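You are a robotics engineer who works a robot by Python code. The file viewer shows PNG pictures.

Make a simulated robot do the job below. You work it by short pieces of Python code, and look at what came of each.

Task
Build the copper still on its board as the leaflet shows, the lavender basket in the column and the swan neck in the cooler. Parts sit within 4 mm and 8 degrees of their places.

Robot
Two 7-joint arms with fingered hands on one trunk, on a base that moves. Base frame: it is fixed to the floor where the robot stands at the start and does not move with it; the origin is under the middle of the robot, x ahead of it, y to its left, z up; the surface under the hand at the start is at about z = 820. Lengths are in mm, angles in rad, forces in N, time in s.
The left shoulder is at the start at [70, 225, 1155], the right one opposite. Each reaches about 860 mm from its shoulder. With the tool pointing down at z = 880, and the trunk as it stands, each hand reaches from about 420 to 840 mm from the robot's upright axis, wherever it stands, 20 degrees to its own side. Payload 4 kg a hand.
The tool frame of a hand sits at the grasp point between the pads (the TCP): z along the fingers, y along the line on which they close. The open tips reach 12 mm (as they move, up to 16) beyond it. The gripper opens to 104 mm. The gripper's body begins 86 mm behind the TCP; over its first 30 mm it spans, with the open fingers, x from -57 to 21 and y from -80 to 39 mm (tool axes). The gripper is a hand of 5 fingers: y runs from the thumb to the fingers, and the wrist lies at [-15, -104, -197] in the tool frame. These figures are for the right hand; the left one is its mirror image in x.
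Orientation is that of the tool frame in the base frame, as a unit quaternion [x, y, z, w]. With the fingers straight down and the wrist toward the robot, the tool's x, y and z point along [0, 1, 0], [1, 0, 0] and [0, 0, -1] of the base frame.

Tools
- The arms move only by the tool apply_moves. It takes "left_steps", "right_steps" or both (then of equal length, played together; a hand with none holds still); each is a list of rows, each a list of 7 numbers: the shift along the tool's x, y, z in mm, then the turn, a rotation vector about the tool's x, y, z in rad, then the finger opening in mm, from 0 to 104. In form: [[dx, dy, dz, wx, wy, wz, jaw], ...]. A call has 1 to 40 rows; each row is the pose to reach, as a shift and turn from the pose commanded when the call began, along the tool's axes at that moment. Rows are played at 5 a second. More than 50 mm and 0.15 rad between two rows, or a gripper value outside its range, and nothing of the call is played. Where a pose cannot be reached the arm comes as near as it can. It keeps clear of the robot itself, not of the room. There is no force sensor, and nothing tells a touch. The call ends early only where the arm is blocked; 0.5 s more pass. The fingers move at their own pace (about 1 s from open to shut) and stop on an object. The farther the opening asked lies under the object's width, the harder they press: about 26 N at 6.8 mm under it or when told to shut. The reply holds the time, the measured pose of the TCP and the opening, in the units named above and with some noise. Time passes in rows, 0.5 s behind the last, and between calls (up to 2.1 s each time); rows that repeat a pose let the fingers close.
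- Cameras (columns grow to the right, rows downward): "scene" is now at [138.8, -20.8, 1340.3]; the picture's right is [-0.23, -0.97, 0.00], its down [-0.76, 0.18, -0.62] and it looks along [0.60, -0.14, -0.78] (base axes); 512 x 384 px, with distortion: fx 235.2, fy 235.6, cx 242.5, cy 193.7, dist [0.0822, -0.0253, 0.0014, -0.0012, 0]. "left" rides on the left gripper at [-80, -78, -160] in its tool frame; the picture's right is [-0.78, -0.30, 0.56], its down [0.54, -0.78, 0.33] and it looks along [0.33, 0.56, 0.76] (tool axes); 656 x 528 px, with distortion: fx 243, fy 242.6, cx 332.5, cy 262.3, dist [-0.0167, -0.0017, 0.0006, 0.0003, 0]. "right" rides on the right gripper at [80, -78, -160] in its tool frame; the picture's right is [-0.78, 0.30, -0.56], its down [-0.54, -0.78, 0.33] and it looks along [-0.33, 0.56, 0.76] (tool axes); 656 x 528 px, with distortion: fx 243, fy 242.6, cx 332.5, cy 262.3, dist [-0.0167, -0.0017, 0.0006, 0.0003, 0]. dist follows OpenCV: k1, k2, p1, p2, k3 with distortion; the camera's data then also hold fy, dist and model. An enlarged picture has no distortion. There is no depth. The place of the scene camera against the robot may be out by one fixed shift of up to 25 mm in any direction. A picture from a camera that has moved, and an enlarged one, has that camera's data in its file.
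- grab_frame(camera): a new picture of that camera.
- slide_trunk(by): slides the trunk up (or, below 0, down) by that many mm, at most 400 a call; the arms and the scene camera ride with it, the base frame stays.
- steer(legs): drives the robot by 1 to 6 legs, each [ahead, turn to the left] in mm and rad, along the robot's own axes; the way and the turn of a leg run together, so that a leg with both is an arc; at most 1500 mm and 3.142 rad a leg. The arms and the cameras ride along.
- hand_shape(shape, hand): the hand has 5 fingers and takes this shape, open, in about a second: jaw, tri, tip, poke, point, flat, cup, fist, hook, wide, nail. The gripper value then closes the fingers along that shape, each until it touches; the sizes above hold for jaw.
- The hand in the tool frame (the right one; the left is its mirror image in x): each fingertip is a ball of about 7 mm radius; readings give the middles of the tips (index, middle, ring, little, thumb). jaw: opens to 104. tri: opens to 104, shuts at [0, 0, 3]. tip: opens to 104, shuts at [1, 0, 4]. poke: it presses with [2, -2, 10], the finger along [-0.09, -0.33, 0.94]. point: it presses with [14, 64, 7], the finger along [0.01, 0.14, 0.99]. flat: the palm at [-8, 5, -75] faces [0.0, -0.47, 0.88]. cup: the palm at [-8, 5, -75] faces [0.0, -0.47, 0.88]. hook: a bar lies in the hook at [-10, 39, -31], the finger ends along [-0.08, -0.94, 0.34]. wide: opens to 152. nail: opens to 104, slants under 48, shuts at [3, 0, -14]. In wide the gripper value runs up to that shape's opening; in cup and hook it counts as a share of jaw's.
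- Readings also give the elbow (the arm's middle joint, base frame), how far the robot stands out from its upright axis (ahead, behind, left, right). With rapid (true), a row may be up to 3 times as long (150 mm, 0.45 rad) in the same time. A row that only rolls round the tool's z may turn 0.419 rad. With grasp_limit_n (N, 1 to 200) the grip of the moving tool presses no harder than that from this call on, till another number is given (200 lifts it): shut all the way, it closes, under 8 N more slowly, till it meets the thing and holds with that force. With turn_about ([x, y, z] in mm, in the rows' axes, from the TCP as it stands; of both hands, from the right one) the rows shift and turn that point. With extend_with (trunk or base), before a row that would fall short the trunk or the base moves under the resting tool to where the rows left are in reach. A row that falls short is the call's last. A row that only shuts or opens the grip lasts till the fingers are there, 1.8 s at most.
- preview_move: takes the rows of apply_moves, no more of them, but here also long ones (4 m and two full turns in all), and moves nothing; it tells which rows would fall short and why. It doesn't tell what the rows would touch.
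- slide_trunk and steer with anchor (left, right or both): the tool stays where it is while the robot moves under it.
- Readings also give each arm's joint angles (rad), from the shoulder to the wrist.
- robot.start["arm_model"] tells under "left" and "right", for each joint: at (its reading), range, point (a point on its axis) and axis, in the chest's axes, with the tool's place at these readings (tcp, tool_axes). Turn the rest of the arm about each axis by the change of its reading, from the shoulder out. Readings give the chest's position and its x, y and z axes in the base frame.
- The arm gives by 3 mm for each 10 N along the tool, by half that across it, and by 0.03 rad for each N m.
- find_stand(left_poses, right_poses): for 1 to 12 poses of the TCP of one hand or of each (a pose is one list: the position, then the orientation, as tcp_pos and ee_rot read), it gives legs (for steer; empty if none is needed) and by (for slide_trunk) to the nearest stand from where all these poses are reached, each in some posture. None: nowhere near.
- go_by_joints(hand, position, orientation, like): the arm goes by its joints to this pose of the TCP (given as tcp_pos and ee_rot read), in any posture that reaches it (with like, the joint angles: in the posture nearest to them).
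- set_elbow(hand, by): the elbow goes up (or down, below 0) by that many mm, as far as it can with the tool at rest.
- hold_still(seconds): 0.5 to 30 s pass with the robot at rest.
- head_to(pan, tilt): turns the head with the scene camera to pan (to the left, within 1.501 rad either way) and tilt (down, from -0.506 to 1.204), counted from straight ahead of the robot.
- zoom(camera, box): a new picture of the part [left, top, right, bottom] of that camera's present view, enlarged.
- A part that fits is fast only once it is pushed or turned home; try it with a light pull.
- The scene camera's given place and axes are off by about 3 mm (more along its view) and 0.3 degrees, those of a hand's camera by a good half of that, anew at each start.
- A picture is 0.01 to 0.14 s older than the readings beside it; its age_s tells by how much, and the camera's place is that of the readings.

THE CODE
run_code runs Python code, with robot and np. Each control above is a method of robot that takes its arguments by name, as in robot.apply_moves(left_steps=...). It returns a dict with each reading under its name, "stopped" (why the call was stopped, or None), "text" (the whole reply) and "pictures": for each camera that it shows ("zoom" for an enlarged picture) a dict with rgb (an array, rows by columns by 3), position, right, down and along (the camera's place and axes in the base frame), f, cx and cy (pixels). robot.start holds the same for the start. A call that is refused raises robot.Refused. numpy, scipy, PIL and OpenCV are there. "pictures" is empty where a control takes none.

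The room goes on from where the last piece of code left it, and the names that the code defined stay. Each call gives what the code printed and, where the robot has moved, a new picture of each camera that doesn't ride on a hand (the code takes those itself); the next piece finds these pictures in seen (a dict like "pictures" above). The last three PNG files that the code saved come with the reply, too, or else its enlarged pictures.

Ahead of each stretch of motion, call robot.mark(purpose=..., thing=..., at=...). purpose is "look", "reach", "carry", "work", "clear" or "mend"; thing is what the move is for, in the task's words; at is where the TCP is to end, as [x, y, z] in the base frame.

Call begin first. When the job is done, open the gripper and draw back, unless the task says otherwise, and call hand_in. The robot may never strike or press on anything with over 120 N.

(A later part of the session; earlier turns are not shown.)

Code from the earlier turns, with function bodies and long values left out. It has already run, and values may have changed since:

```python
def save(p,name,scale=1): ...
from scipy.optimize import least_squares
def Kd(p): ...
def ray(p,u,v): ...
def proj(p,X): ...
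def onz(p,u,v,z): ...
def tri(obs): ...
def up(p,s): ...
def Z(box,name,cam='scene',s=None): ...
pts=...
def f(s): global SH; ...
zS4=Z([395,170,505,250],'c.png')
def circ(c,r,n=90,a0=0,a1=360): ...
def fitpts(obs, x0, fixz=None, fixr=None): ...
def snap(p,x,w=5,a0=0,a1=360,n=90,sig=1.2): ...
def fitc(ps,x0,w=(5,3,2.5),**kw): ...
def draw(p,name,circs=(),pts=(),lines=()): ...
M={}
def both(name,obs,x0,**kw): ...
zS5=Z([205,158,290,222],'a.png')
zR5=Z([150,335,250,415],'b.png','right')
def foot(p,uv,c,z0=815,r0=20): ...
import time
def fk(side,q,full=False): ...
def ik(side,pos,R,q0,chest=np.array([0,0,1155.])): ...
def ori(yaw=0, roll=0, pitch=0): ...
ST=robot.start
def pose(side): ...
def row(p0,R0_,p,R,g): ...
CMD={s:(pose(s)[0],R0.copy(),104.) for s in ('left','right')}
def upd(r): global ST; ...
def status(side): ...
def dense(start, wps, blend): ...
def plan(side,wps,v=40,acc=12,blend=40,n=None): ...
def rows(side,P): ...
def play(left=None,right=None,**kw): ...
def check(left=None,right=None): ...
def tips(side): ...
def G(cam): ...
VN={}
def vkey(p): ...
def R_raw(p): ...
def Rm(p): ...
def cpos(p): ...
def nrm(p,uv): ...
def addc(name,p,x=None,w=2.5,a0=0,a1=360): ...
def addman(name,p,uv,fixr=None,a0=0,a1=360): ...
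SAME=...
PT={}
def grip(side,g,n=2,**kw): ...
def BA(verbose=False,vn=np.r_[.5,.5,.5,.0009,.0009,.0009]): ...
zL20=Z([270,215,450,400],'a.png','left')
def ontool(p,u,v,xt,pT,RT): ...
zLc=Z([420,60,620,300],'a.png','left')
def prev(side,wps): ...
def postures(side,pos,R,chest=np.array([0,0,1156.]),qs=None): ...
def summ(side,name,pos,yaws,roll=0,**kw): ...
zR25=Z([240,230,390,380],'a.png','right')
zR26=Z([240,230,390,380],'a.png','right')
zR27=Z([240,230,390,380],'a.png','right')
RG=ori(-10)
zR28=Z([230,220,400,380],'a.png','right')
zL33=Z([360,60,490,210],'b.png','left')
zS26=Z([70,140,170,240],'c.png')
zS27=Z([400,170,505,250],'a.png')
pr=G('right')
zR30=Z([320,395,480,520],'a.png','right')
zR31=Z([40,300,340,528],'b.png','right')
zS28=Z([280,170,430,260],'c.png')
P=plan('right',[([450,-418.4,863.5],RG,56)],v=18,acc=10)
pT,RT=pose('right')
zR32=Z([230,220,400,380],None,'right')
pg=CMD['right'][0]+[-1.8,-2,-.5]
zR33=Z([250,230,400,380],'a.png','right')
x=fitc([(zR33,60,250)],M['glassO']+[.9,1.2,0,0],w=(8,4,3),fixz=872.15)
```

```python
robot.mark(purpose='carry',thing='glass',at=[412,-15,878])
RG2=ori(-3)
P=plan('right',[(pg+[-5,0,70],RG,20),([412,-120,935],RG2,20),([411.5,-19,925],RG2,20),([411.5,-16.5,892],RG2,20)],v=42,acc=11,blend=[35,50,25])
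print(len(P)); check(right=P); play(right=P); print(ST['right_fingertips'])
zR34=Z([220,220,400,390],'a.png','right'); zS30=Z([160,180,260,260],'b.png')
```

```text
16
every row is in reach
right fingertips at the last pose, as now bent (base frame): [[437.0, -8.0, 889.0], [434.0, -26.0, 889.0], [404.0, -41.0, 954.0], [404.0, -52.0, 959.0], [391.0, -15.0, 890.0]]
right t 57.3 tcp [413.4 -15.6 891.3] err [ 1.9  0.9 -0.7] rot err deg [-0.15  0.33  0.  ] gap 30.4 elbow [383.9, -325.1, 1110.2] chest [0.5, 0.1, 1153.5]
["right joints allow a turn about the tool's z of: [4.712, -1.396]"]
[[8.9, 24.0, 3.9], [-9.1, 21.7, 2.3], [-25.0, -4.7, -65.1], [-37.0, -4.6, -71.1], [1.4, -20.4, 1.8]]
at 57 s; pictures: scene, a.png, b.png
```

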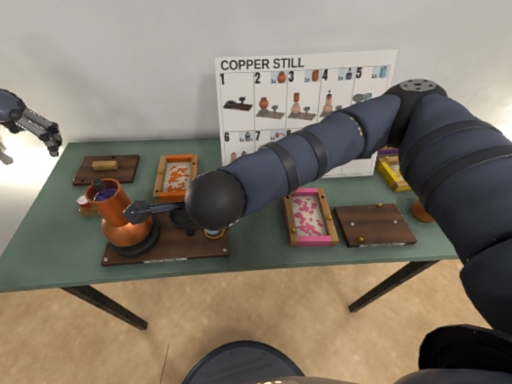

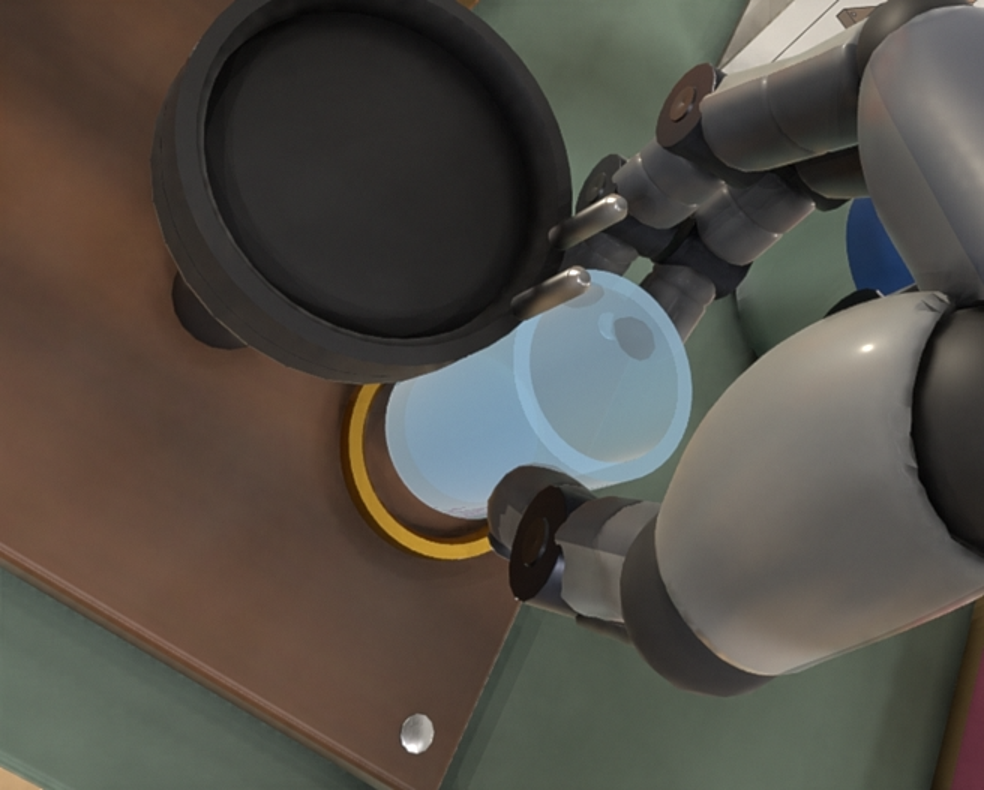

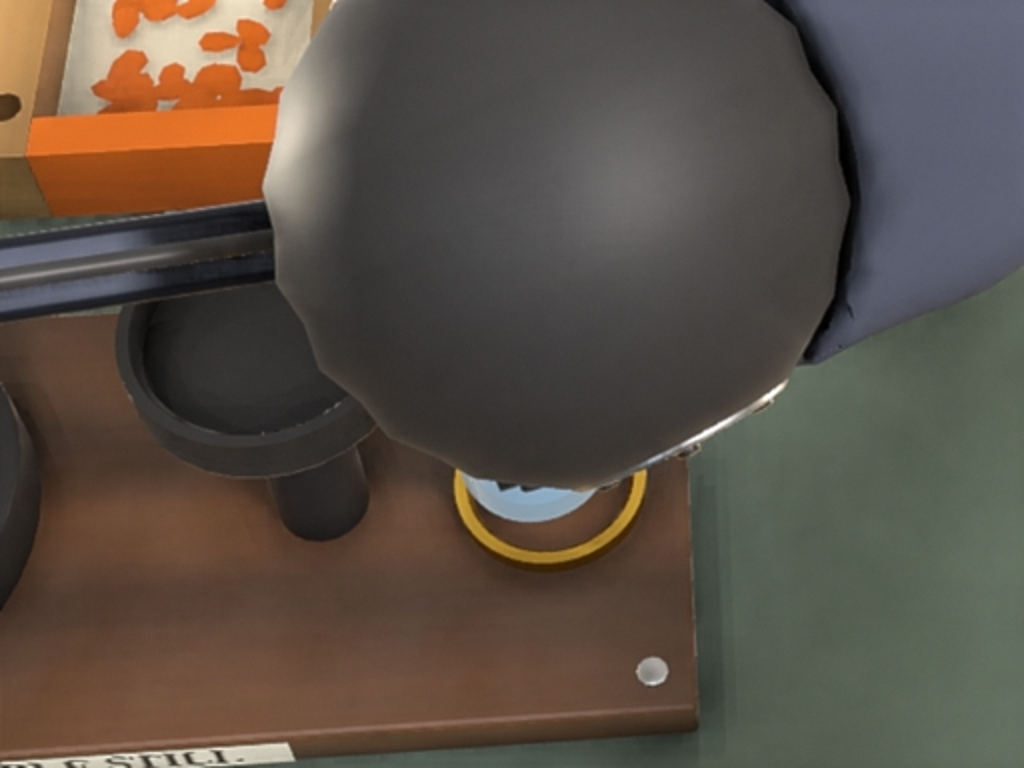

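```python
zb=891.3-(863.8-821.3)
gb,e=fitpts([(zR34,[(394,388),(385,425),(397,470),(425,503),(455,516)]),(zS30,[(466,482),(490,510),(530,522),(570,511),(594,492)])],[415,-15,zb,17.9],fixr=17.9); print('foot',gb,e)
print(fitpts([(zR34,[(394,388),(385,425),(397,470),(425,503),(455,516)])],gb,fixr=17.9,fixz=zb),fitpts([(zS30,[(466,482),(490,510),(530,522),(570,511),(594,492)])],gb,fixr=17.9,fixz=zb))
gt,e=fitpts([(zR34,[(513,360),(530,425),(565,463),(650,466),(692,390),(665,305),(605,271)])],[415,-15,zb+51,17.9],fixz=zb+50.8); print('top',gt,e)
for p,a in ((zR34,(100,220)),(zS30,(110,260))): print('ring',fitc([(p,)+a],M['ringI'],w=(8,4,3),fixz=M['ringI'][2],fixr=20.2))
print(fitc([(zR34,30,250)],M['cupI'],w=(8,4,3),fixz=M['cupI'][2]))
draw(zR34,'a.png',[gb,gt,M['ringI'],M['cupI']],pts=[PT['pinF'],PT['pinN'],PT['sNR']])
```

```text
foot [414.67 -13.5  851.86  17.9 ] 0.3219486390677755
(array([415.88, -14.81, 848.8 ,  17.9 ]), 0.016641946865476598) (array([415.84, -12.99, 848.8 ,  17.9 ]), 0.06262298413629352)
top [416.72 -14.02 899.6   18.2 ] 0.10442238838877671
ring (array([413.67, -13.73, 839.91,  20.2 ]), 0.11930016225511153)
ring (array([414.2 , -15.23, 839.91,  20.2 ]), 0.05803925912681329)
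(array([422.72,  37.65, 911.88,  26.31]), 0.054838900986924344)
at 57 s; pictures: a.png
```

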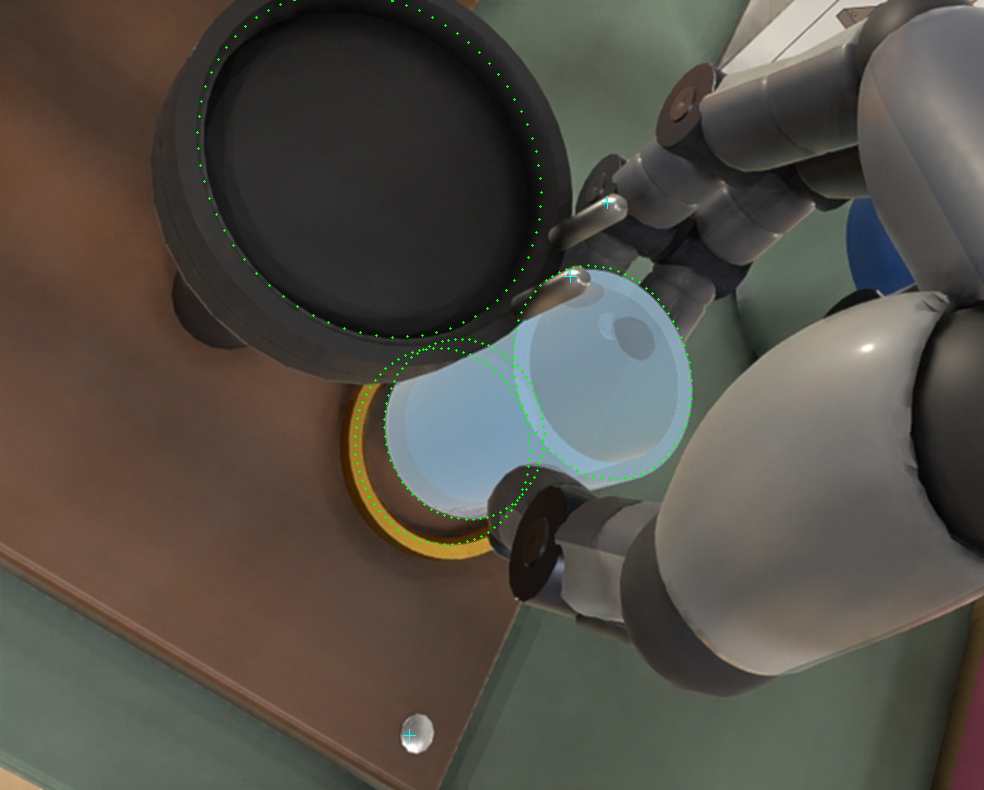

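```python
P=plan('right',[([410,-18.6,886],RG2,20),([410,-18.6,876],RG2,20)],v=6,acc=4,blend=4)
play(right=P); print(ST['right_fingertips'])
zR35=Z([220,220,400,390],'a.png','right'); zS31=Z([160,180,260,260],'b.png')
```

```text
right t 58.8 tcp [411.3 -18.  878.2] err [1.3 0.6 2.2] rot err deg [-0.08 -0.08 -0.08] gap 30.5 elbow [379.9, -326.5, 1101.2] chest [0.2, -0.2, 1153.6]
["right joints allow a turn about the tool's z of: [4.712, -1.396]"]
[[8.9, 24.0, 3.9], [-9.9, 22.7, 3.4], [-25.0, -4.7, -65.1], [-37.0, -4.6, -71.1], [0.0, -19.6, 3.0]]
at 59 s; pictures: scene, a.png, b.png
```

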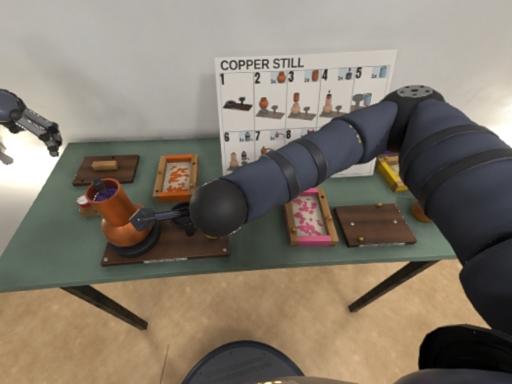

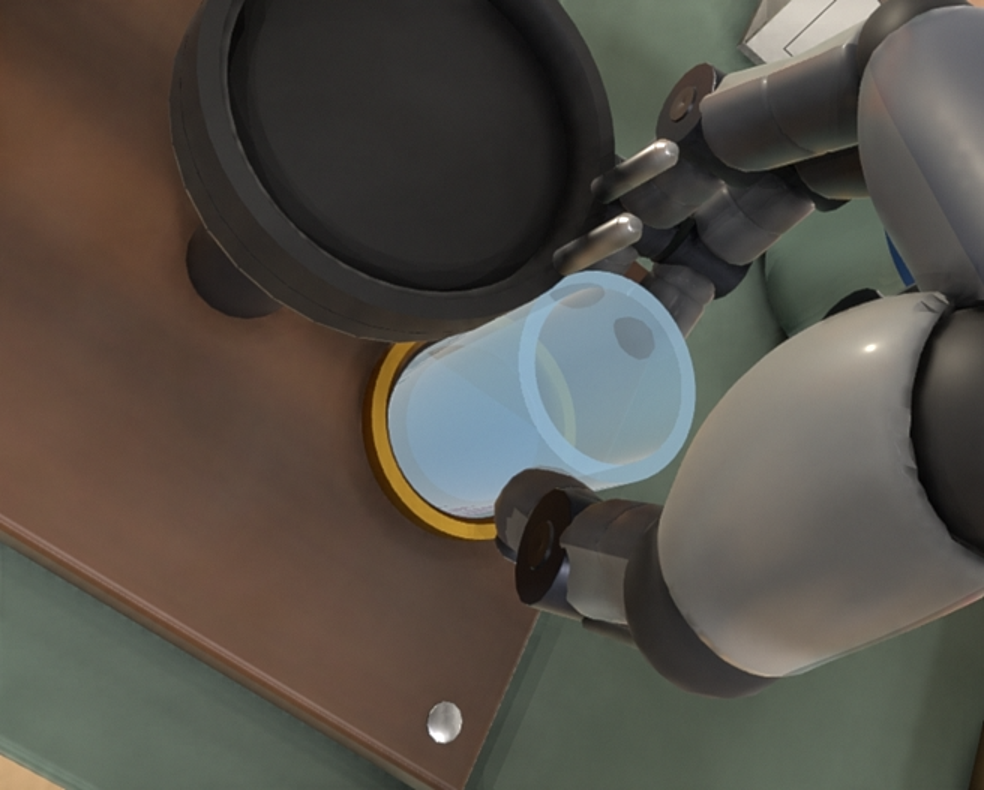

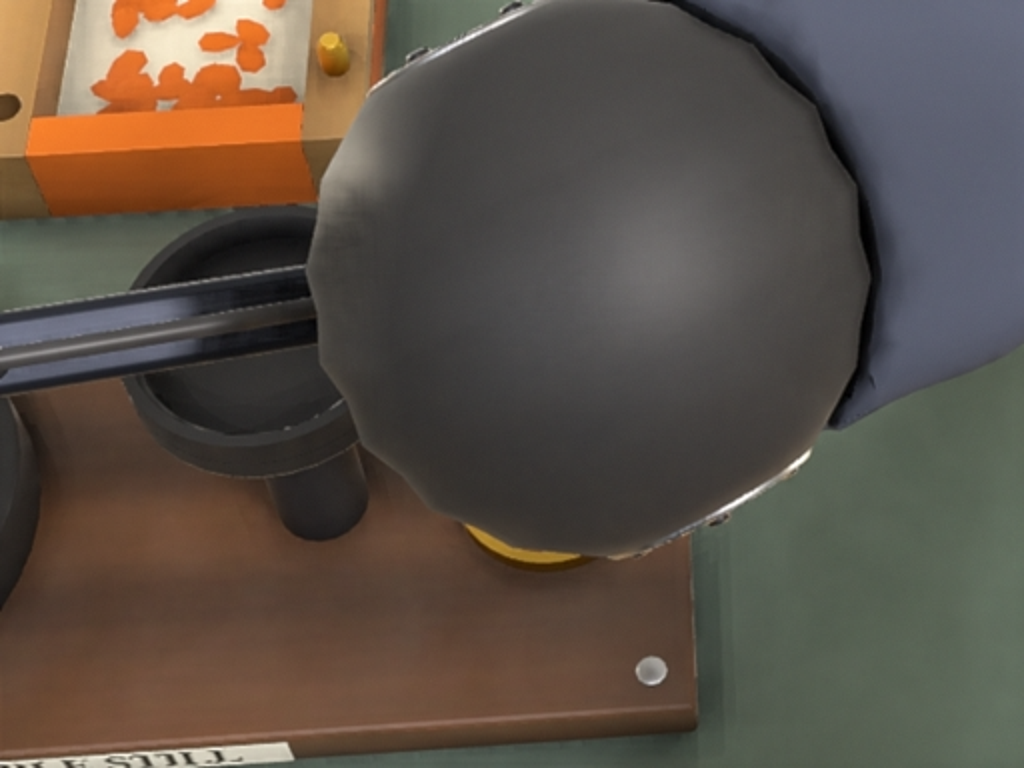

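```python
robot.mark(purpose='clear',thing='glass',at=[410,-21,950])
p0=np.array([410,-18.6,877])
play(right=[(p0,RG2,38),(p0,RG2,52)])
RC=ori(-30)
robot.mark(purpose='reach',thing='cooler',at=[505,-114,888])
P=plan('right',[([410,-21,925],RG2,52),([430,-60,965],ori(-10),62),([504,-114.5,955],RC,74),([504,-114.5,925],RC,74)],v=36,acc=12,blend=[20,35,22])
print(len(P)); check(right=P); play(right=P)
zR36=Z([220,220,400,400],'a.png','right'); zL34=Z([320,60,420,160],'b.png','left'); zS32=Z([160,140,300,260],'c.png')
```

```text
right t 60.5 tcp [411.4 -18.  878.1] err [1.4 0.6 1.1] rot err deg [-0.08  0.08 -0.08] gap 51.5 elbow [379.9, -326.5, 1101.2] chest [0.4, -0.2, 1153.5]
["right joints allow a turn about the tool's z of: [4.712, -1.396]"]
10
every row is in reach
right fingertips at the last pose, as now bent (base frame): [[538.0, -123.0, 922.0], [529.0, -138.0, 922.0], [486.0, -132.0, 982.0], [480.0, -142.0, 989.0], [476.0, -97.0, 923.0]]
right t 62.8 tcp [ 505.3 -112.5  925.9] err [1.3 2.  0.9] rot err deg [-0.07  0.36  0.16] gap 75.5 elbow [361.7, -382.5, 1144.3] chest [1.0, 0.5, 1152.2]
["right joints allow a turn about the tool's z of: [4.538, -1.396]"]
at 63 s; pictures: scene, a.png, b.png, c.png
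```

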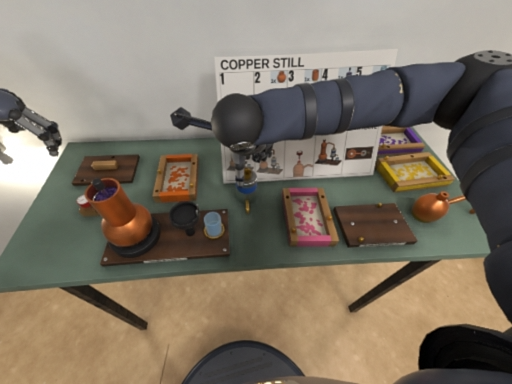

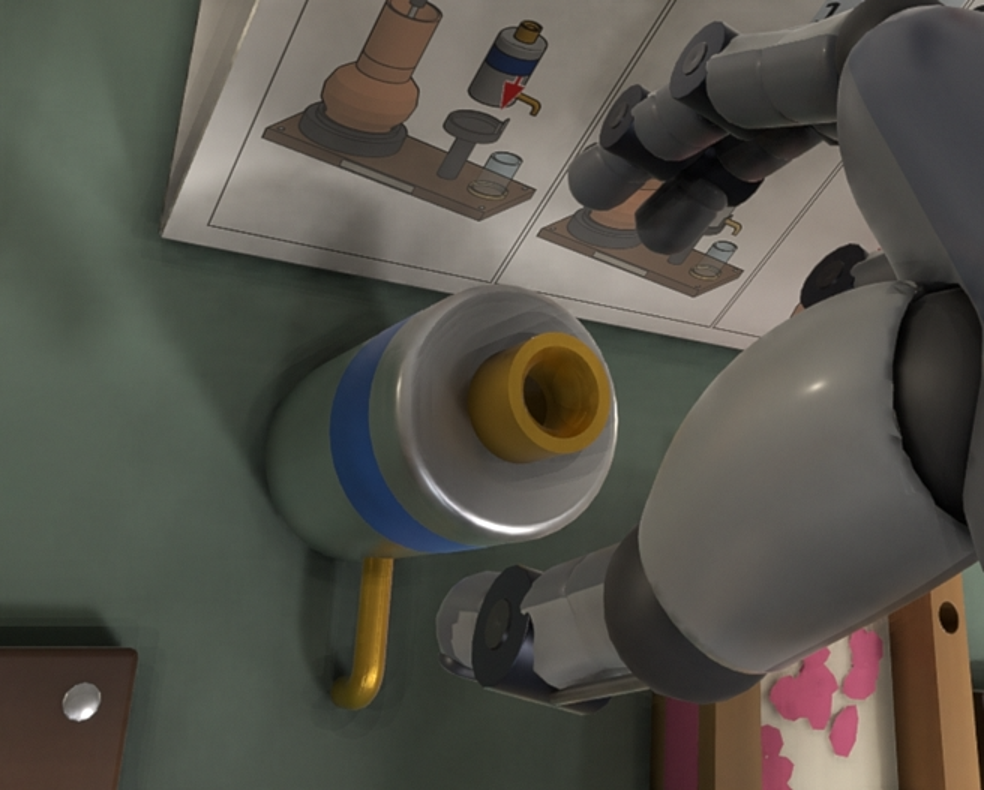

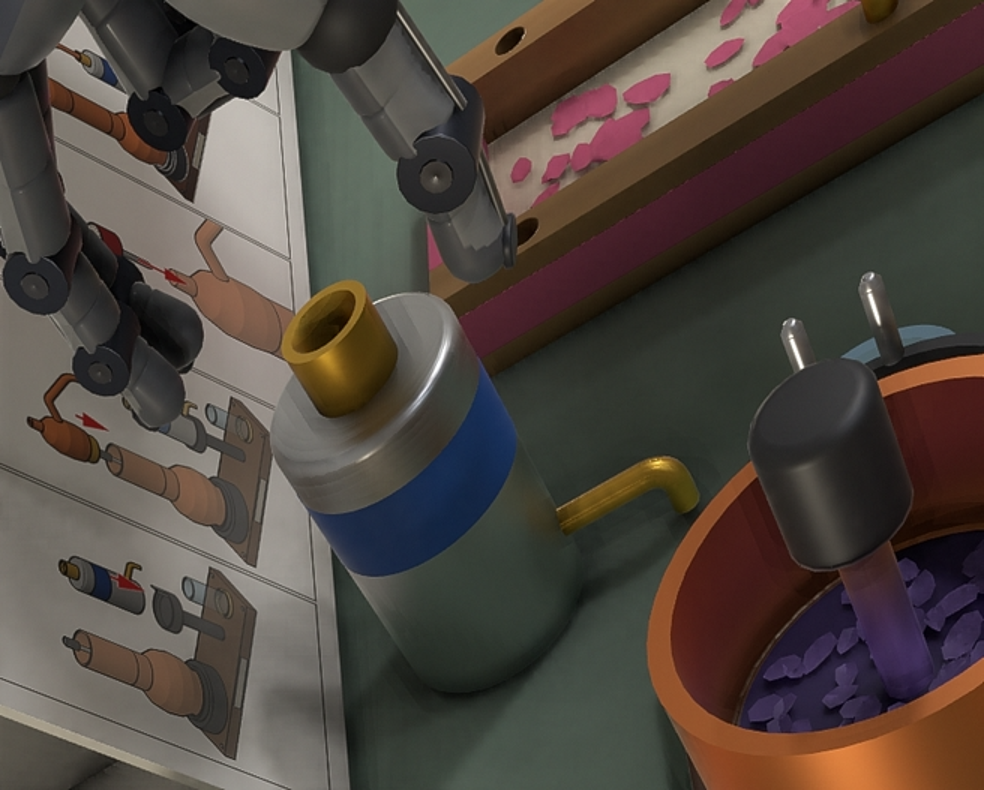

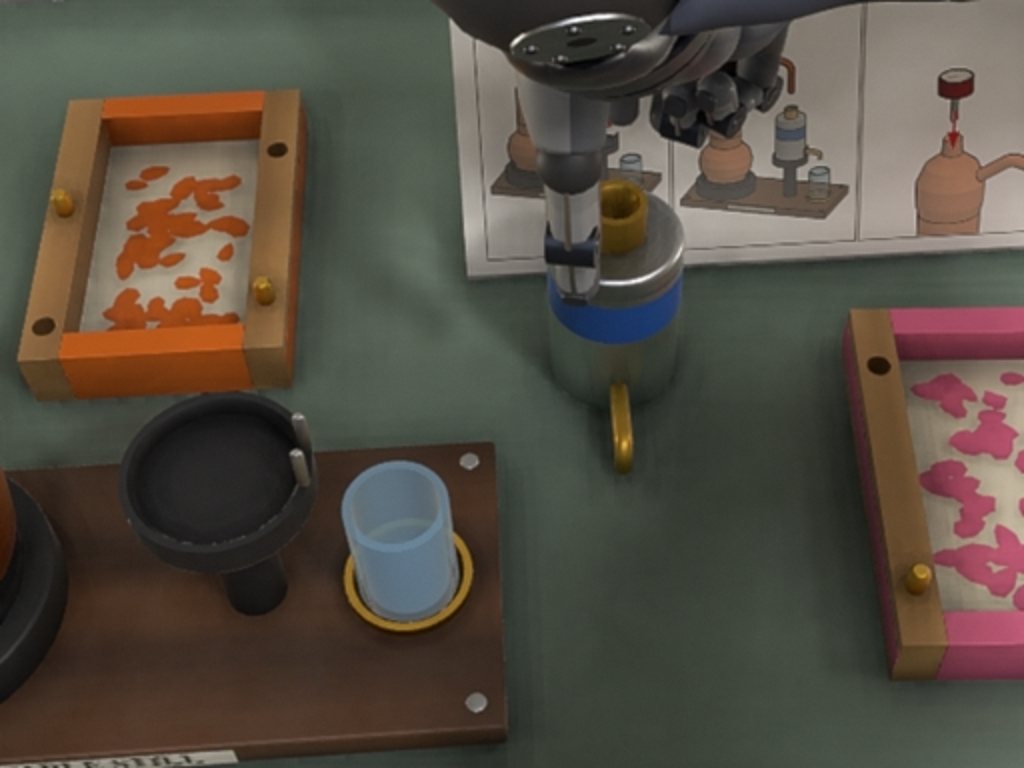

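```python
pts['sFR']+=[(zR36,82,702),(zS32,469,461)]; pts['sNR']+=[(zS32,476,702),(zR34,417,733.5),(zR35,444,722),(zS30,652,671)]
pts['pinF']+=[(zR34,616,207),(zR35,665,153),(zL34,792,328)]; pts['pinN']+=[(zR34,579,280),(zR35,629,228),(zL34,869,283)]
pts['holeN']+=[(zS32,43.5,326)];pts['holeF']+=[(zS32,277,149)]
pts['pk1']=[(zR36,948,617),(zS32,879,365),(zS28,53,260),(zLc,751,72),(zL33,225,161),(zS5,989,475)]
pts['enf1']=[(zR31,404,373.5),(zS28,505,445)];pts['enf2']=[(zR31,796,490.5),(zS28,792.5,427)]
pts['leafL']=[(zR36,208,226),(zS32,486,260),(zS5,261,277)]
pts['dial']+=[(zR25,85,46),(zL20,707,163)];pts['sFL']+=[(zR25,119.5,324.5),(zR26,142,304),(zR27,183.5,268)]
SAME+=[('pk1','holeN'),('enf1','enf2')]
print(addman('inletO',zR36,[(508,385),(555,333),(611,395),(563,453)]),addman('inletO',zL34,[(282,345),(350,280),(366,305),(305,363)]))
both('hO',[(zR30,[(539,455),(581,376),(622,455),(581,536)]),(zS27,[(406,225),(430,209),(486,248),(462,266)])],[357,-525,898,9.5])
both('hI',[(zR30,[(563,455),(581,418),(600,455),(581,490)]),(zS27,[(429,232),(440,225),(462,242),(452,249)])],[357,-525,898,4])
for k in('hO','hI'):
    for p in (zR30,zS27): addc(k,p)
addc('hO',zS4,w=5)
SAME.append(('hO','hI'))
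t0=time.time();BA();print(time.time()-t0, PT['pinF'],PT['pinN'])
```

```text
(array([ 506.01, -114.53,  916.44,   11.45]), 0.04835456174974695) (array([ 504.68, -114.48,  916.44,   11.53]), 0.07453936606744094)
hO [ 352.   -520.98  902.46    8.13] 0.2 [ 351.99 -520.83  903.      8.09] 0.06
hI [ 352.11 -520.7   902.64    3.59] 0.21 [ 352.09 -520.76  902.86    3.57] 0.14
cost 582.240830868383 table 821.654263772241
scene [ -5.84   4.19 -16.12] [ 0.15 -0.04  0.06] sd [0.73 0.78 1.16]
left [ 0.32  1.06 -2.64] [ 0.01 -0.25  0.14] sd [0.66 0.53 0.85]
right [-3.12 -0.71 -2.08] [-0.01  0.14  0.19] sd [0.69 0.56 0.9 ]
pk1 [ 458.83 -209.69  849.82] [39.96  5.34  5.4  12.32 16.86  5.51]
potO [456.91 346.36 908.81  26.96]; potI [456.94 346.4  908.85  23.91]; colO [562.58 336.3  895.21  26.9 ]; colI [562.56 336.32 895.27  23.85]; seatI [441.98 157.38 862.35  37.68]; seatO [442.16 157.58 862.21  41.95]; cupI [423.55  38.08 912.2   26.75]; ringO [414.76 -15.29 840.15  23.04]; ringI [414.63 -15.25 840.12  20.17]; inletO [ 506.01 -113.73  916.99   11.45]; inletI [ 505.88 -113.83  917.18    8.72]; glassO [ 451.55 -418.03  873.27   17.81]; pot2O [470.6  289.59 908.8   27.02]; pot2I [470.53 289.64 908.9   23.99]; ctO [ 439.8   156.07 1002.65   27.04]; ctI [ 439.76  156.13 1002.65   23.94]; hO [ 352.87 -519.74  904.03    8.06]; hI [ 352.94 -519.51  904.      3.54]; 
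8.865870237350464 [425.67   9.84 929.62] [411.88  11.93 929.68]
at 63 s; pictures: none, as the robot has not moved
```

```python
pts['pk1']=pts['pk1'][1:]
BA(); print(PT['pinF'],PT['pinN'])
def linefit(obs,c,x0):
    def g(x):
        d=np.array([np.cos(x[0]),np.sin(x[0]),0]); A=np.r_[c[:2],x[1]]+25*d; D=d+[0,0,x[2]]; o=[]
        for p,u,v in obs:
            n=np.cross(ray(p,u,v),D); n/=np.linalg.norm(n); o.append(n@(A-cpos(p)))
        return o
    s=least_squares(g,x0); return s.x,s.fun
obs=[(zR36,377,565),(zR36,373,620),(zR36,369,668),(zL34,570,517),(zL34,610,495),(zL34,648,474),(zS32,619.5,395),(zS32,622,430),(zS5,507,525),(zS5,513,605),(zR5,350,525),(zR5,290,595),(zR5,235,668),(zLc,482,320),(zLc,530,340)]
x,e=linefit(obs,M['inletO'],[np.radians(171),838,0]); print(np.degrees(x[0]),x[1:],e); SP=x
print('tip',tri([(zR36,349,692),(zL34,686,502),(zLc,544,370)]))
d=M['ringI'][:2]-M['cupI'][:2]; print(np.degrees(np.arctan2(d[1],d[0]))); d=(PT['pinF']+PT['pinN'])[:2]/2-M['cupI'][:2]; print(np.degrees(np.arctan2(d[1],d[0])),np.linalg.norm(d)); d=PT['sFR']-PT['sFL']; print(np.degrees(np.arctan2(d[1],d[0])))
print('band hi',fitpts([(zR36,[(402,323),(372,385),(380,465),(420,520),(465,546)]),(zL34,[(311,513),(370,505),(440,455),(478,390)])],[506,-114,885,25]))
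print('foot',fitpts([(zR36,[(280,405),(266,460),(285,520),(330,555)]),(zL34,[(420,680),(465,692),(530,662),(572,618)])],[506,-114,821,25]))
```

```text
cost 156.69884280081564 table 821.6686432480241
scene [ -5.86   4.35 -16.04] [ 0.15 -0.06  0.06] sd [0.73 0.78 1.16]
left [ 0.4   1.01 -2.71] [ 0.02 -0.24  0.13] sd [0.66 0.53 0.85]
right [-3.31 -0.64 -2.47] [-0.02  0.08  0.2 ] sd [0.69 0.56 0.9 ]
potO [456.87 346.31 908.85  26.96]; potI [456.9  346.34 908.89  23.91]; colO [562.57 336.26 895.2   26.9 ]; colI [562.55 336.28 895.26  23.85]; seatI [441.94 157.34 862.4   37.68]; seatO [442.12 157.54 862.25  41.94]; cupI [423.48  38.06 912.31  26.75]; ringO [414.72 -15.32 840.19  23.04]; ringI [414.6  -15.28 840.16  20.17]; inletO [ 505.89 -113.88  917.12   11.47]; inletI [ 505.76 -113.84  917.33    8.72]; glassO [ 451.39 -417.94  873.54   17.81]; pot2O [470.55 289.53 908.84  27.02]; pot2I [470.48 289.58 908.94  23.99]; ctO [ 439.72  156.06 1002.74   27.04]; ctI [ 439.68  156.11 1002.74   23.94]; hO [ 352.68 -519.54  904.36    8.06]; hI [ 352.75 -519.27  904.33    3.53]; 
[425.6    9.84 929.76] [411.81  11.93 929.79]
170.6388299019721 [837.39  -0.  ] [-0.13  0.07  0.12  0.12  0.03 -0.03  0.33 -0.02  0.37  0.02  0.05 -0.46 -0.09 -0.2  -0.03]
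tip (array([ 451.35, -106.06,  823.3 ]), [0.38477667035068347, 0.1425835102576325, 0.5104210823533378])
-99.44972319595662
-99.95680035632398 27.581876210275187
-98.9954525500574
band hi (array([ 506.08, -115.4 ,  886.41,   26.94]), 0.13849042517059829)
foot (array([ 505.84, -114.18,  822.31,   25.64]), 0.08003970174616093)
at 63 s; pictures: none, as the robot has not moved
```

```python
P=plan('right',[([504.2,-115.8,888],RC,72)],v=18,acc=10)
play(right=P); pT,RT=pose('right'); print(RT.T@(M['inletO'][:3]-pT))
zR37=Z([220,220,400,400],'a.png','right')
x=fitc([(zR37,60,250)],M['inletO'],w=(8,4,3),fixz=M['inletO'][2]);print(x,RT.T@(x[0][:3]-pT)); draw(zR37,'a.png',[x[0]],pts=tips('right'))
```

```text
right t 64.0 tcp [ 504.7 -115.5  887.3] err [ 0.5  0.3 -0.7] rot err deg [-0.02  0.26  0.16] gap 73.6 elbow [363.5, -378.3, 1127.4] chest [1.0, 0.5, 1152.2]
["right joints allow a turn about the tool's z of: [4.538, -1.396]"]
[  1.92   0.11 -29.83]
(array([ 506.45, -112.71,  917.12,   11.39]), 0.041375683753334336) [  3.22   0.01 -29.83]
at 64 s; pictures: scene, a.png
```

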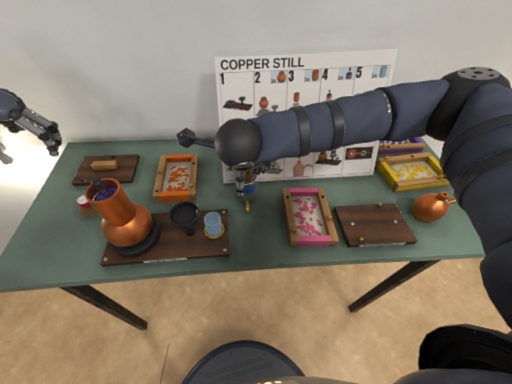

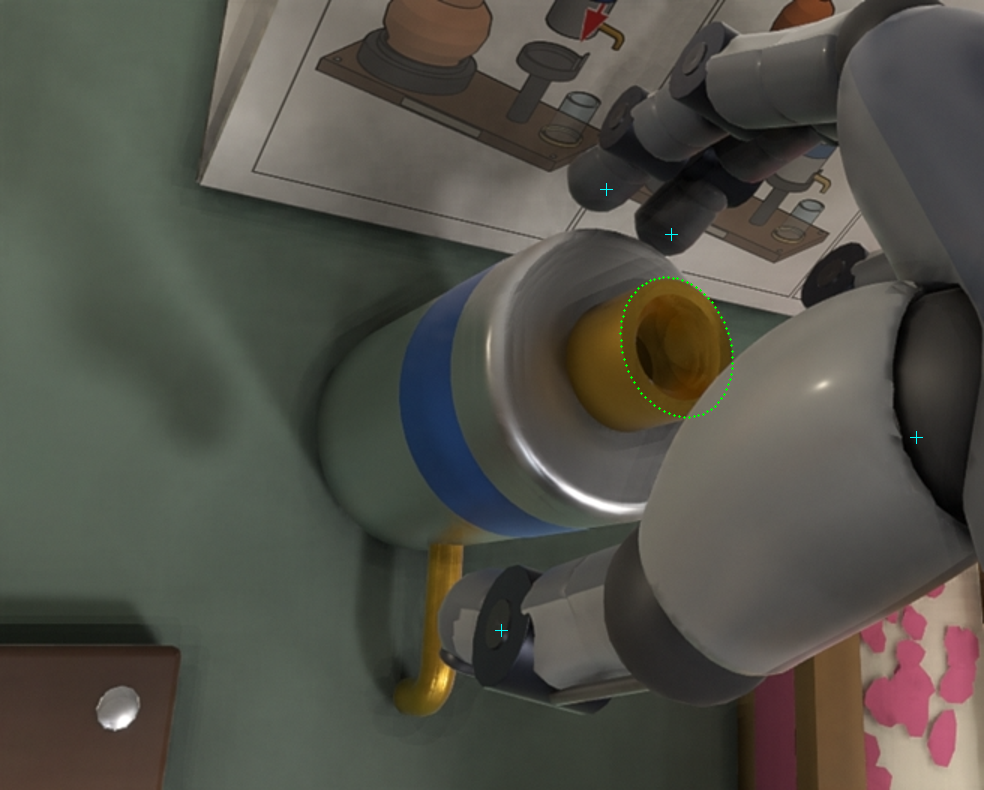

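```python
pg=CMD['right'][0]+[1.1,1.9,0.5]
play(right=[(pg,RC,66),(pg,RC,60),(pg,RC,40)],grasp_limit_n=200); print(ST['right_fingertips'])
zR38=Z([220,220,400,400],'a.png','right'); zL35=Z([320,60,420,160],'b.png','left')
x=fitc([(zR38,60,250)],M['inletO'],w=(8,4,3),fixz=M['inletO'][2]);print(x); pT,RT=pose('right'); print(RT.T@(x[0][:3]-pT))
```

```text
right t 66.5 tcp [ 505.  -114.4  889.2] err [-0.3 -0.5  0.7] rot err deg [-0.02  0.26  0.16] gap 41.0 elbow [361.3, -378.7, 1131.5] chest [1.1, 0.4, 1152.2]
["right joints allow a turn about the tool's z of: [4.538, -1.396]"]
[[8.8, 28.3, 4.2], [-8.8, 29.3, 4.4], [-25.0, -7.1, -60.9], [-36.0, -7.9, -66.1], [-0.2, -31.0, 3.0]]
(array([ 503.9 , -110.98,  917.12,    9.54]), 0.1482991292931226)
[  2.35  -2.76 -27.92]
at 66 s; pictures: scene, a.png, b.png
```

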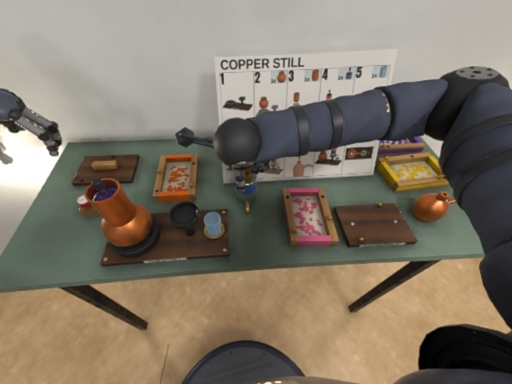

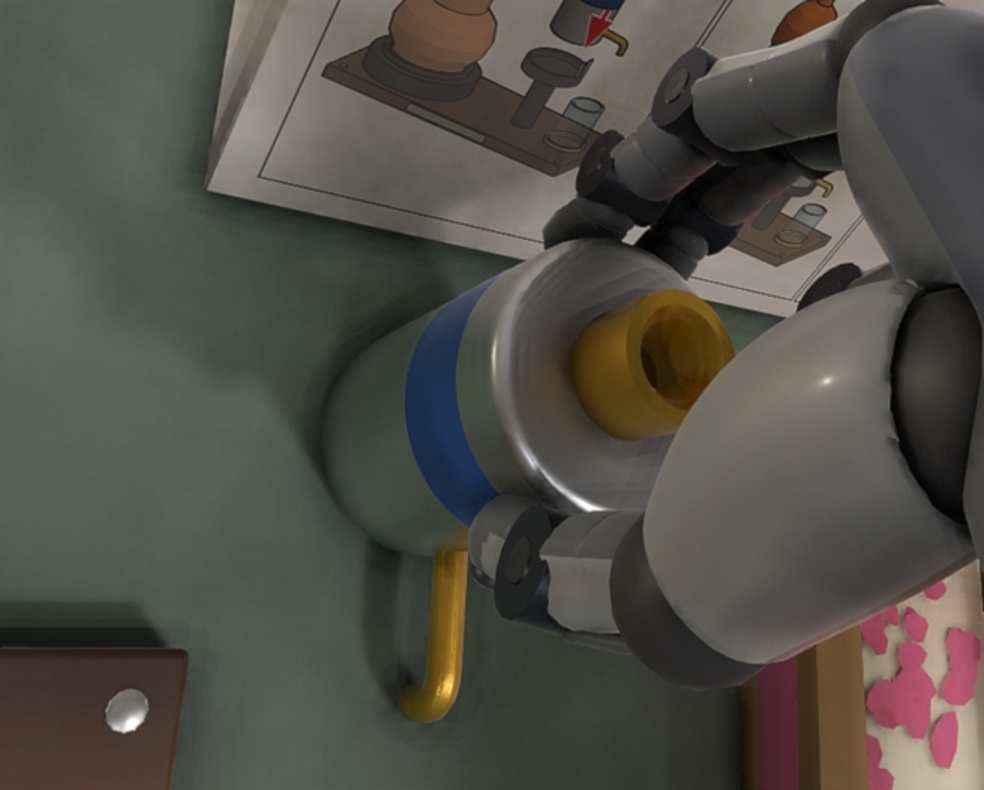

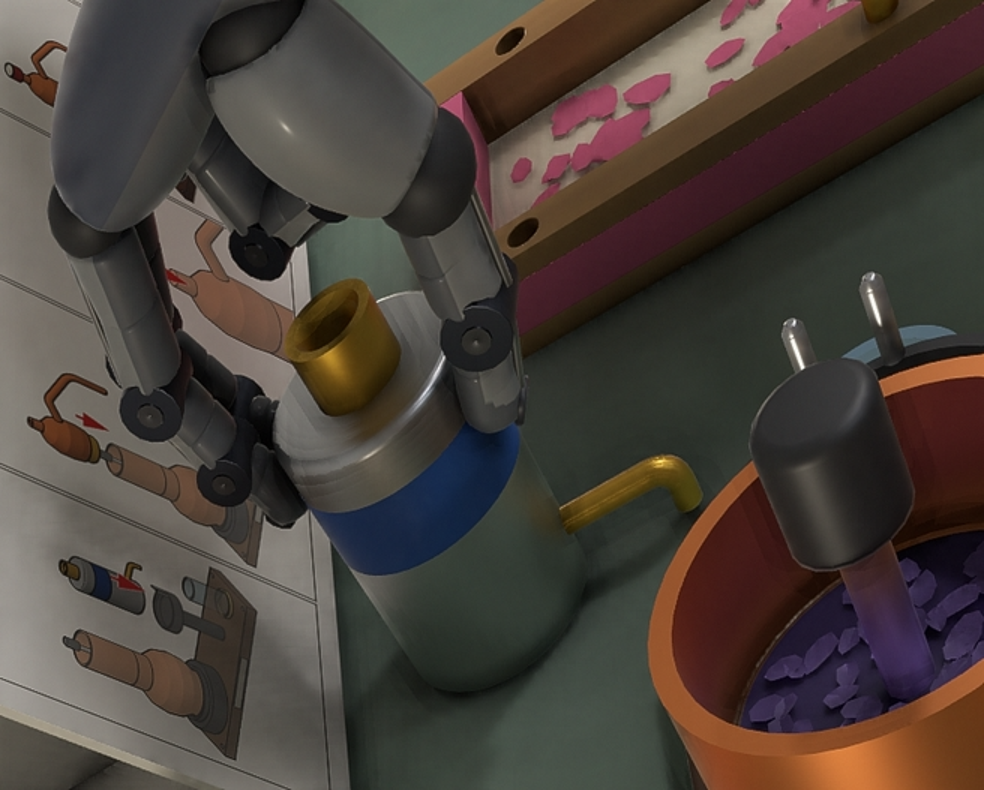

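```python
robot.mark(purpose='carry',thing='cooler',at=[423,38,974])
RC2=ori(60)
P=plan('right',[([500,-110,1015],ori(-22),40),([424,38.5,1017],RC2,40),([424,38.5,991],RC2,40)],v=42,acc=11,blend=[70,16])
print(len(P)); check(right=P)
for w in P: print(w[0],round(np.degrees(np.arctan2(w[1][1,1],w[1][0,1]))))
```

```text
18
every row is in reach
right fingertips at the last pose, as now bent (base frame): [[431.0, 68.0, 988.0], [447.0, 60.0, 988.0], [443.0, 20.0, 1053.0], [452.0, 14.0, 1059.0], [409.0, 12.0, 989.0]]
[ 505.07 -113.73  893.92] -30
[ 504.39 -113.23  910.16] -29
[ 503.26 -112.4   937.24] -27
[ 501.02 -109.94  974.91] -24
[ 495.3  -100.42 1007.41] -17
[ 488.72  -87.95 1015.3 ] -10
[ 482.    -74.84 1015.47] -3
[ 475.29  -61.73 1015.65] 5
[ 468.58  -48.61 1015.83] 12
[ 461.87  -35.5  1016.  ] 19
[ 455.16  -22.38 1016.18] 26
[ 448.45   -9.27 1016.36] 34
[ 441.74    3.84 1016.53] 41
[ 435.03   16.96 1016.71] 48
[ 428.94   28.85 1016.87] 55
[ 424.58   37.36 1012.58] 59
[424.    38.5  996.42] 60
[424.   38.5 991. ] 60
at 66 s; pictures: scene
```

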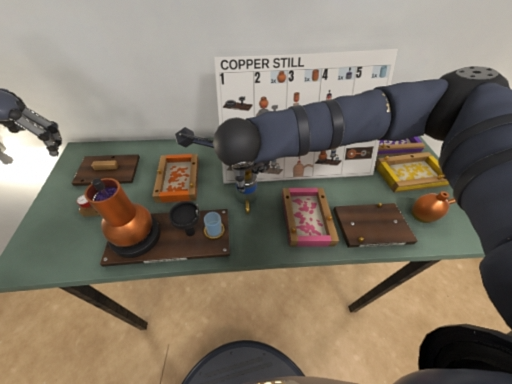

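```python
play(right=P); print(ST['right_fingertips'])
zR39=Z([230,230,390,410],'a.png','right'); zS33=Z([135,150,255,250],'b.png'); zL36=Z([340,20,490,170],'c.png','left')
```

```text
right t 70.6 tcp [425.8  38.6 992.3] err [1.8 0.1 1.3] rot err deg [ 0.14  0.08 -0.13] gap 42.1 elbow [369.3, -368.5, 1160.6] chest [0.7, 0.1, 1160.9]
["right joints allow a turn about the tool's z of: [6.283, -0.175]"]
[[8.8, 28.3, 4.2], [-8.8, 29.3, 4.4], [-25.2, -5.9, -65.4], [-37.4, -5.2, -70.7], [-0.1, -32.6, 3.7]]
at 71 s; pictures: scene, a.png, b.png, c.png
```

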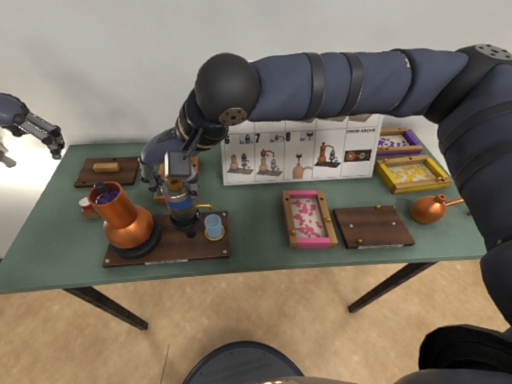

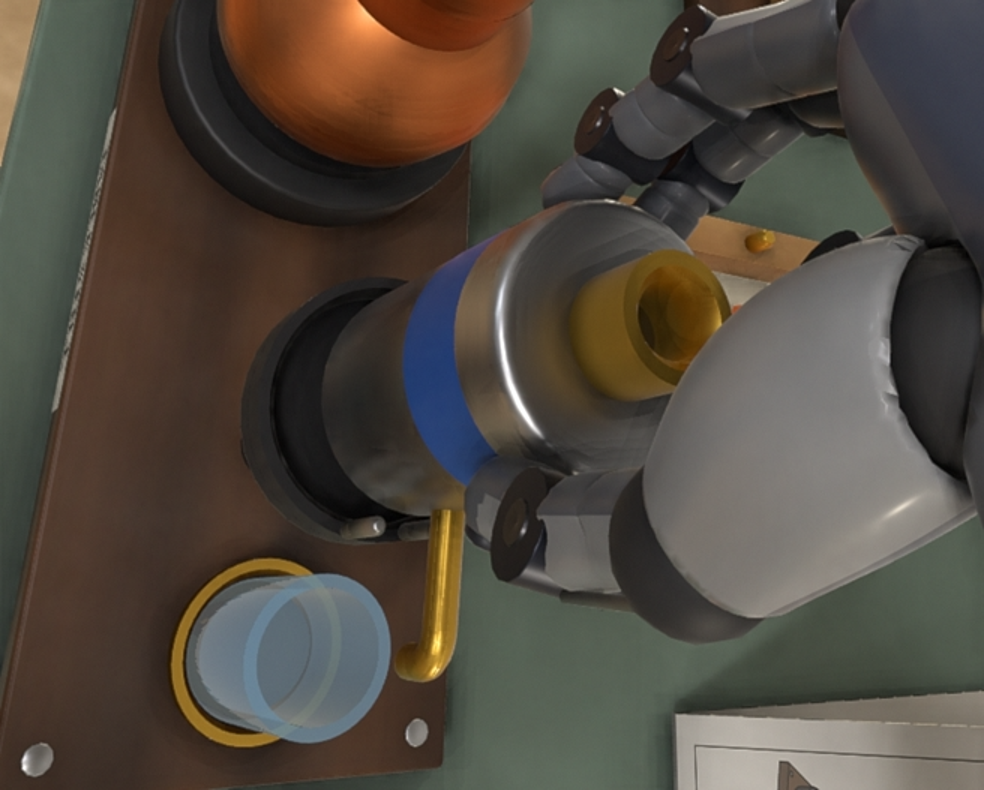

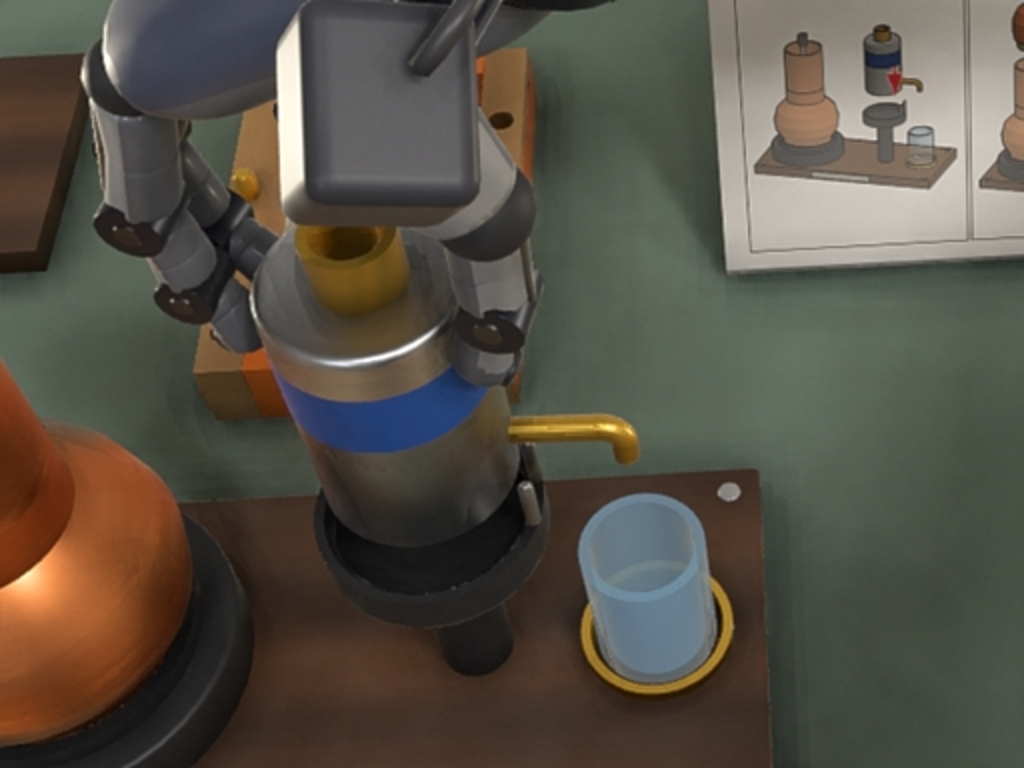

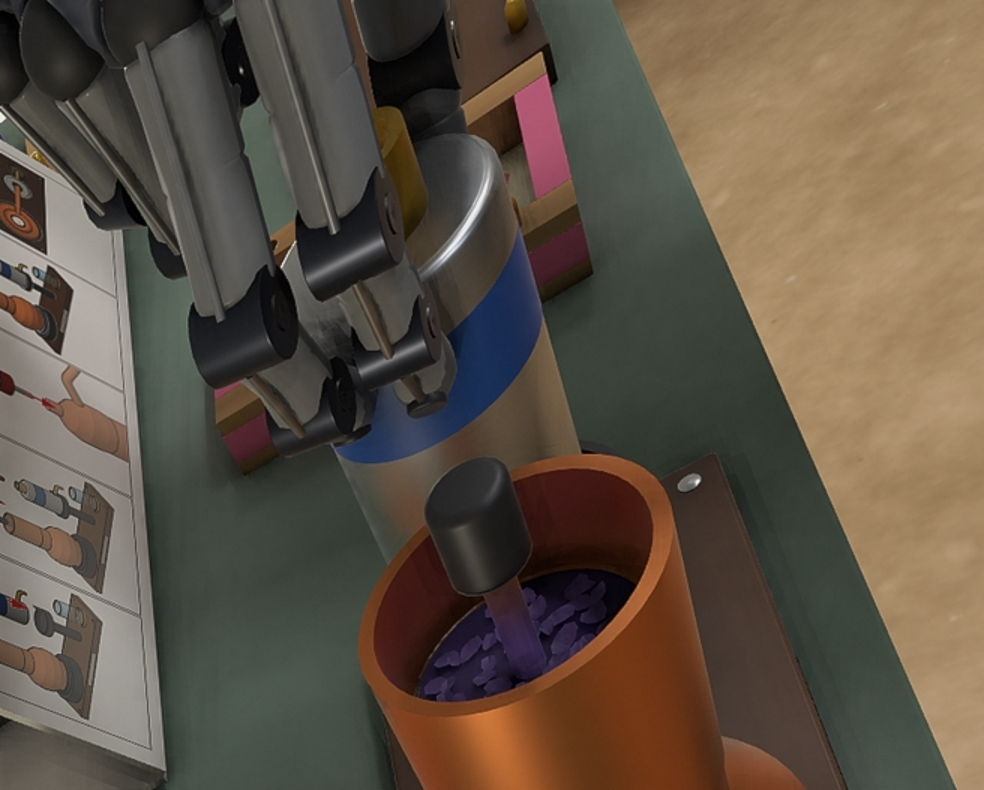

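```python
def tie(obs,circs=(),vn=np.r_[.7,.7,.7,.0012,.0012,.0012]):
    # obs: (p,key,u,v) all of one view ; circs: (p,name,uvlist)
    p0=(obs[0] if obs else circs[0])[0]; R_raw(p0); k=p0['_k']
    def g(x):
        VN[k]=x; r=list(x/vn)
        for p,n,u,v in obs:
            d=PT[n]-cpos(p); r+=list(np.cross(d/np.linalg.norm(d),ray(p,u,v))/.0006)
        for p,n,uv in circs:
            D=nrm(p,uv)@Rm(p); c=cpos(p); q=M[n]; P=c+D*((q[2]-c[2])/D[:,2])[:,None]
            r+=list((np.hypot(P[:,0]-q[0],P[:,1]-q[1])-q[3])/(0.0007*np.linalg.norm(q[:3]-c))*np.sqrt(6/len(uv)))
        return np.array(r)
    s=least_squares(g,np.zeros(6),x_scale=vn,loss='soft_l1',f_scale=2); g(s.x); print('tie',k[0],s.x[:3],np.degrees(s.x[3:]),'max res',np.abs(s.fun[6:]).max().round(1))
tie([(zR39,'sNR',36.5,759.5),(zR39,'sFR',416,733),(zR39,'pinN',377,526),(zR39,'leafL',695,747)])
tie([(zS33,'sFR',729,492),(zS33,'holeF',501,120),(zS33,'pinN',526,488),(zS33,'leafL',750,251)])
tie([(zL36,'sNR',689,483)],[(zL36,'ctO',snap(zL36,M['ctO'],5,-40,160))])
zb=992.3-(889.2-821.7)
fo=[(zR39,[(360,310),(330,350),(321,390),(330,440),(360,487),(400,511)]),(zS33,[(340,521),(375,541),(420,546),(465,532),(500,505),(518,470)])]
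print('foot',fitpts(fo,[424,38,zb,25.6]),fitpts(fo,[424,38,zb,25.6],fixz=zb+.5))
bl=[(zR39,[(432,280),(410,330),(403,370),(415,420),(445,465)]),(zS33,[(300,424),(335,446),(380,452),(430,441),(465,420)]),(zL36,[(345,459),(385,463),(430,447),(480,412),(520,365),(541,320)])]
xb,e=fitpts(bl,[424,38,zb+45,26]); print('band lo',xb,e, fitc([(zR39,130,210),(zS33,150,240),(zL36,50,150)],xb,w=(3,2.5)))
bh=[(zR39,[(480,258),(460,300),(453,345),(462,400),(485,442)]),(zS33,[(282,372),(320,394),(365,399),(415,388),(445,372)]),(zL36,[(455,328),(490,292),(515,255)])]
print('band hi',fitpts(bh,[424,38,zb+65,26]))
print('ref band lo',fitpts([(zR36,[(360,352),(337,395),(330,435),(345,490),(385,537),(430,552)]),(zL34,[(333,553),(370,576),(420,565),(470,527),(505,480),(517,440)])],[506,-114,865,26]))
print('cup',fitc([(zR39,110,240),(zS33,130,240)],M['cupI'],w=(4,3),fixz=M['cupI'][2],fixr=M['cupI'][3]),M['cupI'])
```

```text
tie right [1.53 0.36 0.14] [-0.05 -0.1   0.08] max res 0.8
tie scene [0.24 0.16 0.16] [ 0.   -0.01 -0.01] max res 0.7
tie left [ 0.08 -0.3   0.09] [0.02 0.05 0.01] max res 1.2
foot (array([429.06,  38.53, 925.07,  26.11]), 0.18412782075809275) (array([428.91,  38.5 , 925.3 ,  26.08]), 0.18665174916158556)
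band lo [428.58  37.73 968.7   26.11] 0.17726339017644044 (array([428.27,  38.06, 968.81,  26.15]), 0.07426142365465438)
band hi (array([428.21,  37.52, 988.75,  25.53]), 0.1757856980340975)
ref band lo (array([ 505.85, -114.93,  865.91,   26.57]), 0.15203055935913312)
cup (array([423.21,  39.02, 912.31,  26.75]), 0.13809992249496617) [423.48  38.06 912.31  26.75]
at 71 s; pictures: none, as the robot has not moved
```

```python
obs=[(zR39,446,520),(zR39,443,580),(zR39,440,635),(zS33,520,430),(zS33,560,428.5),(zS33,595,427)]
def linefit2(obs,c,z,th0):
    def g(x):
        d=np.array([np.cos(x[0]),np.sin(x[0]),0]); A=np.r_[c[:2],z]; o=[]
        for p,u,v in obs:
            n=np.cross(ray(p,u,v),d); n/=np.linalg.norm(n); o.append(n@(A+x[1]*np.array([-d[1],d[0],0])-cpos(p)))
        return o
    s=least_squares(g,[th0,0]); return np.degrees(s.x[0]),s.x[1],s.fun
print(linefit2(obs,[428.8,38.3],925+15.7,np.radians(-99)))
print(tri([(zR39,412,660),(zS33,627,454)]))
```

```text
(np.float64(-99.52889956632488), np.float64(-1.5481606548344002), array([ 0.04,  0.15,  0.19, -0.02, -0.16, -0.23]))
(array([420.29, -15.84, 924.21]), [0.05808083114098783, 0.05808083114100572])
at 71 s; pictures: none, as the robot has not moved
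```

```python
P=plan('right',[([419.2,38.5,989],RC2,40),([419.2,38.5,985],RC2,40)],v=6,acc=4,blend=3)
play(right=P)
zR40=Z([230,230,390,410],'a.png','right'); zS34=Z([150,180,240,250],'b.png')
```

```text
right t 71.5 tcp [420.4  38.6 985.5] err [1.2 0.1 0.5] rot err deg [ 0.22 -0.06 -0.13] gap 42.1 elbow [369.9, -368.3, 1158.3] chest [0.4, 1.1, 1160.3]
["right joints allow a turn about the tool's z of: [6.283, -0.175]"]
at 72 s; pictures: scene, a.png, b.png
```

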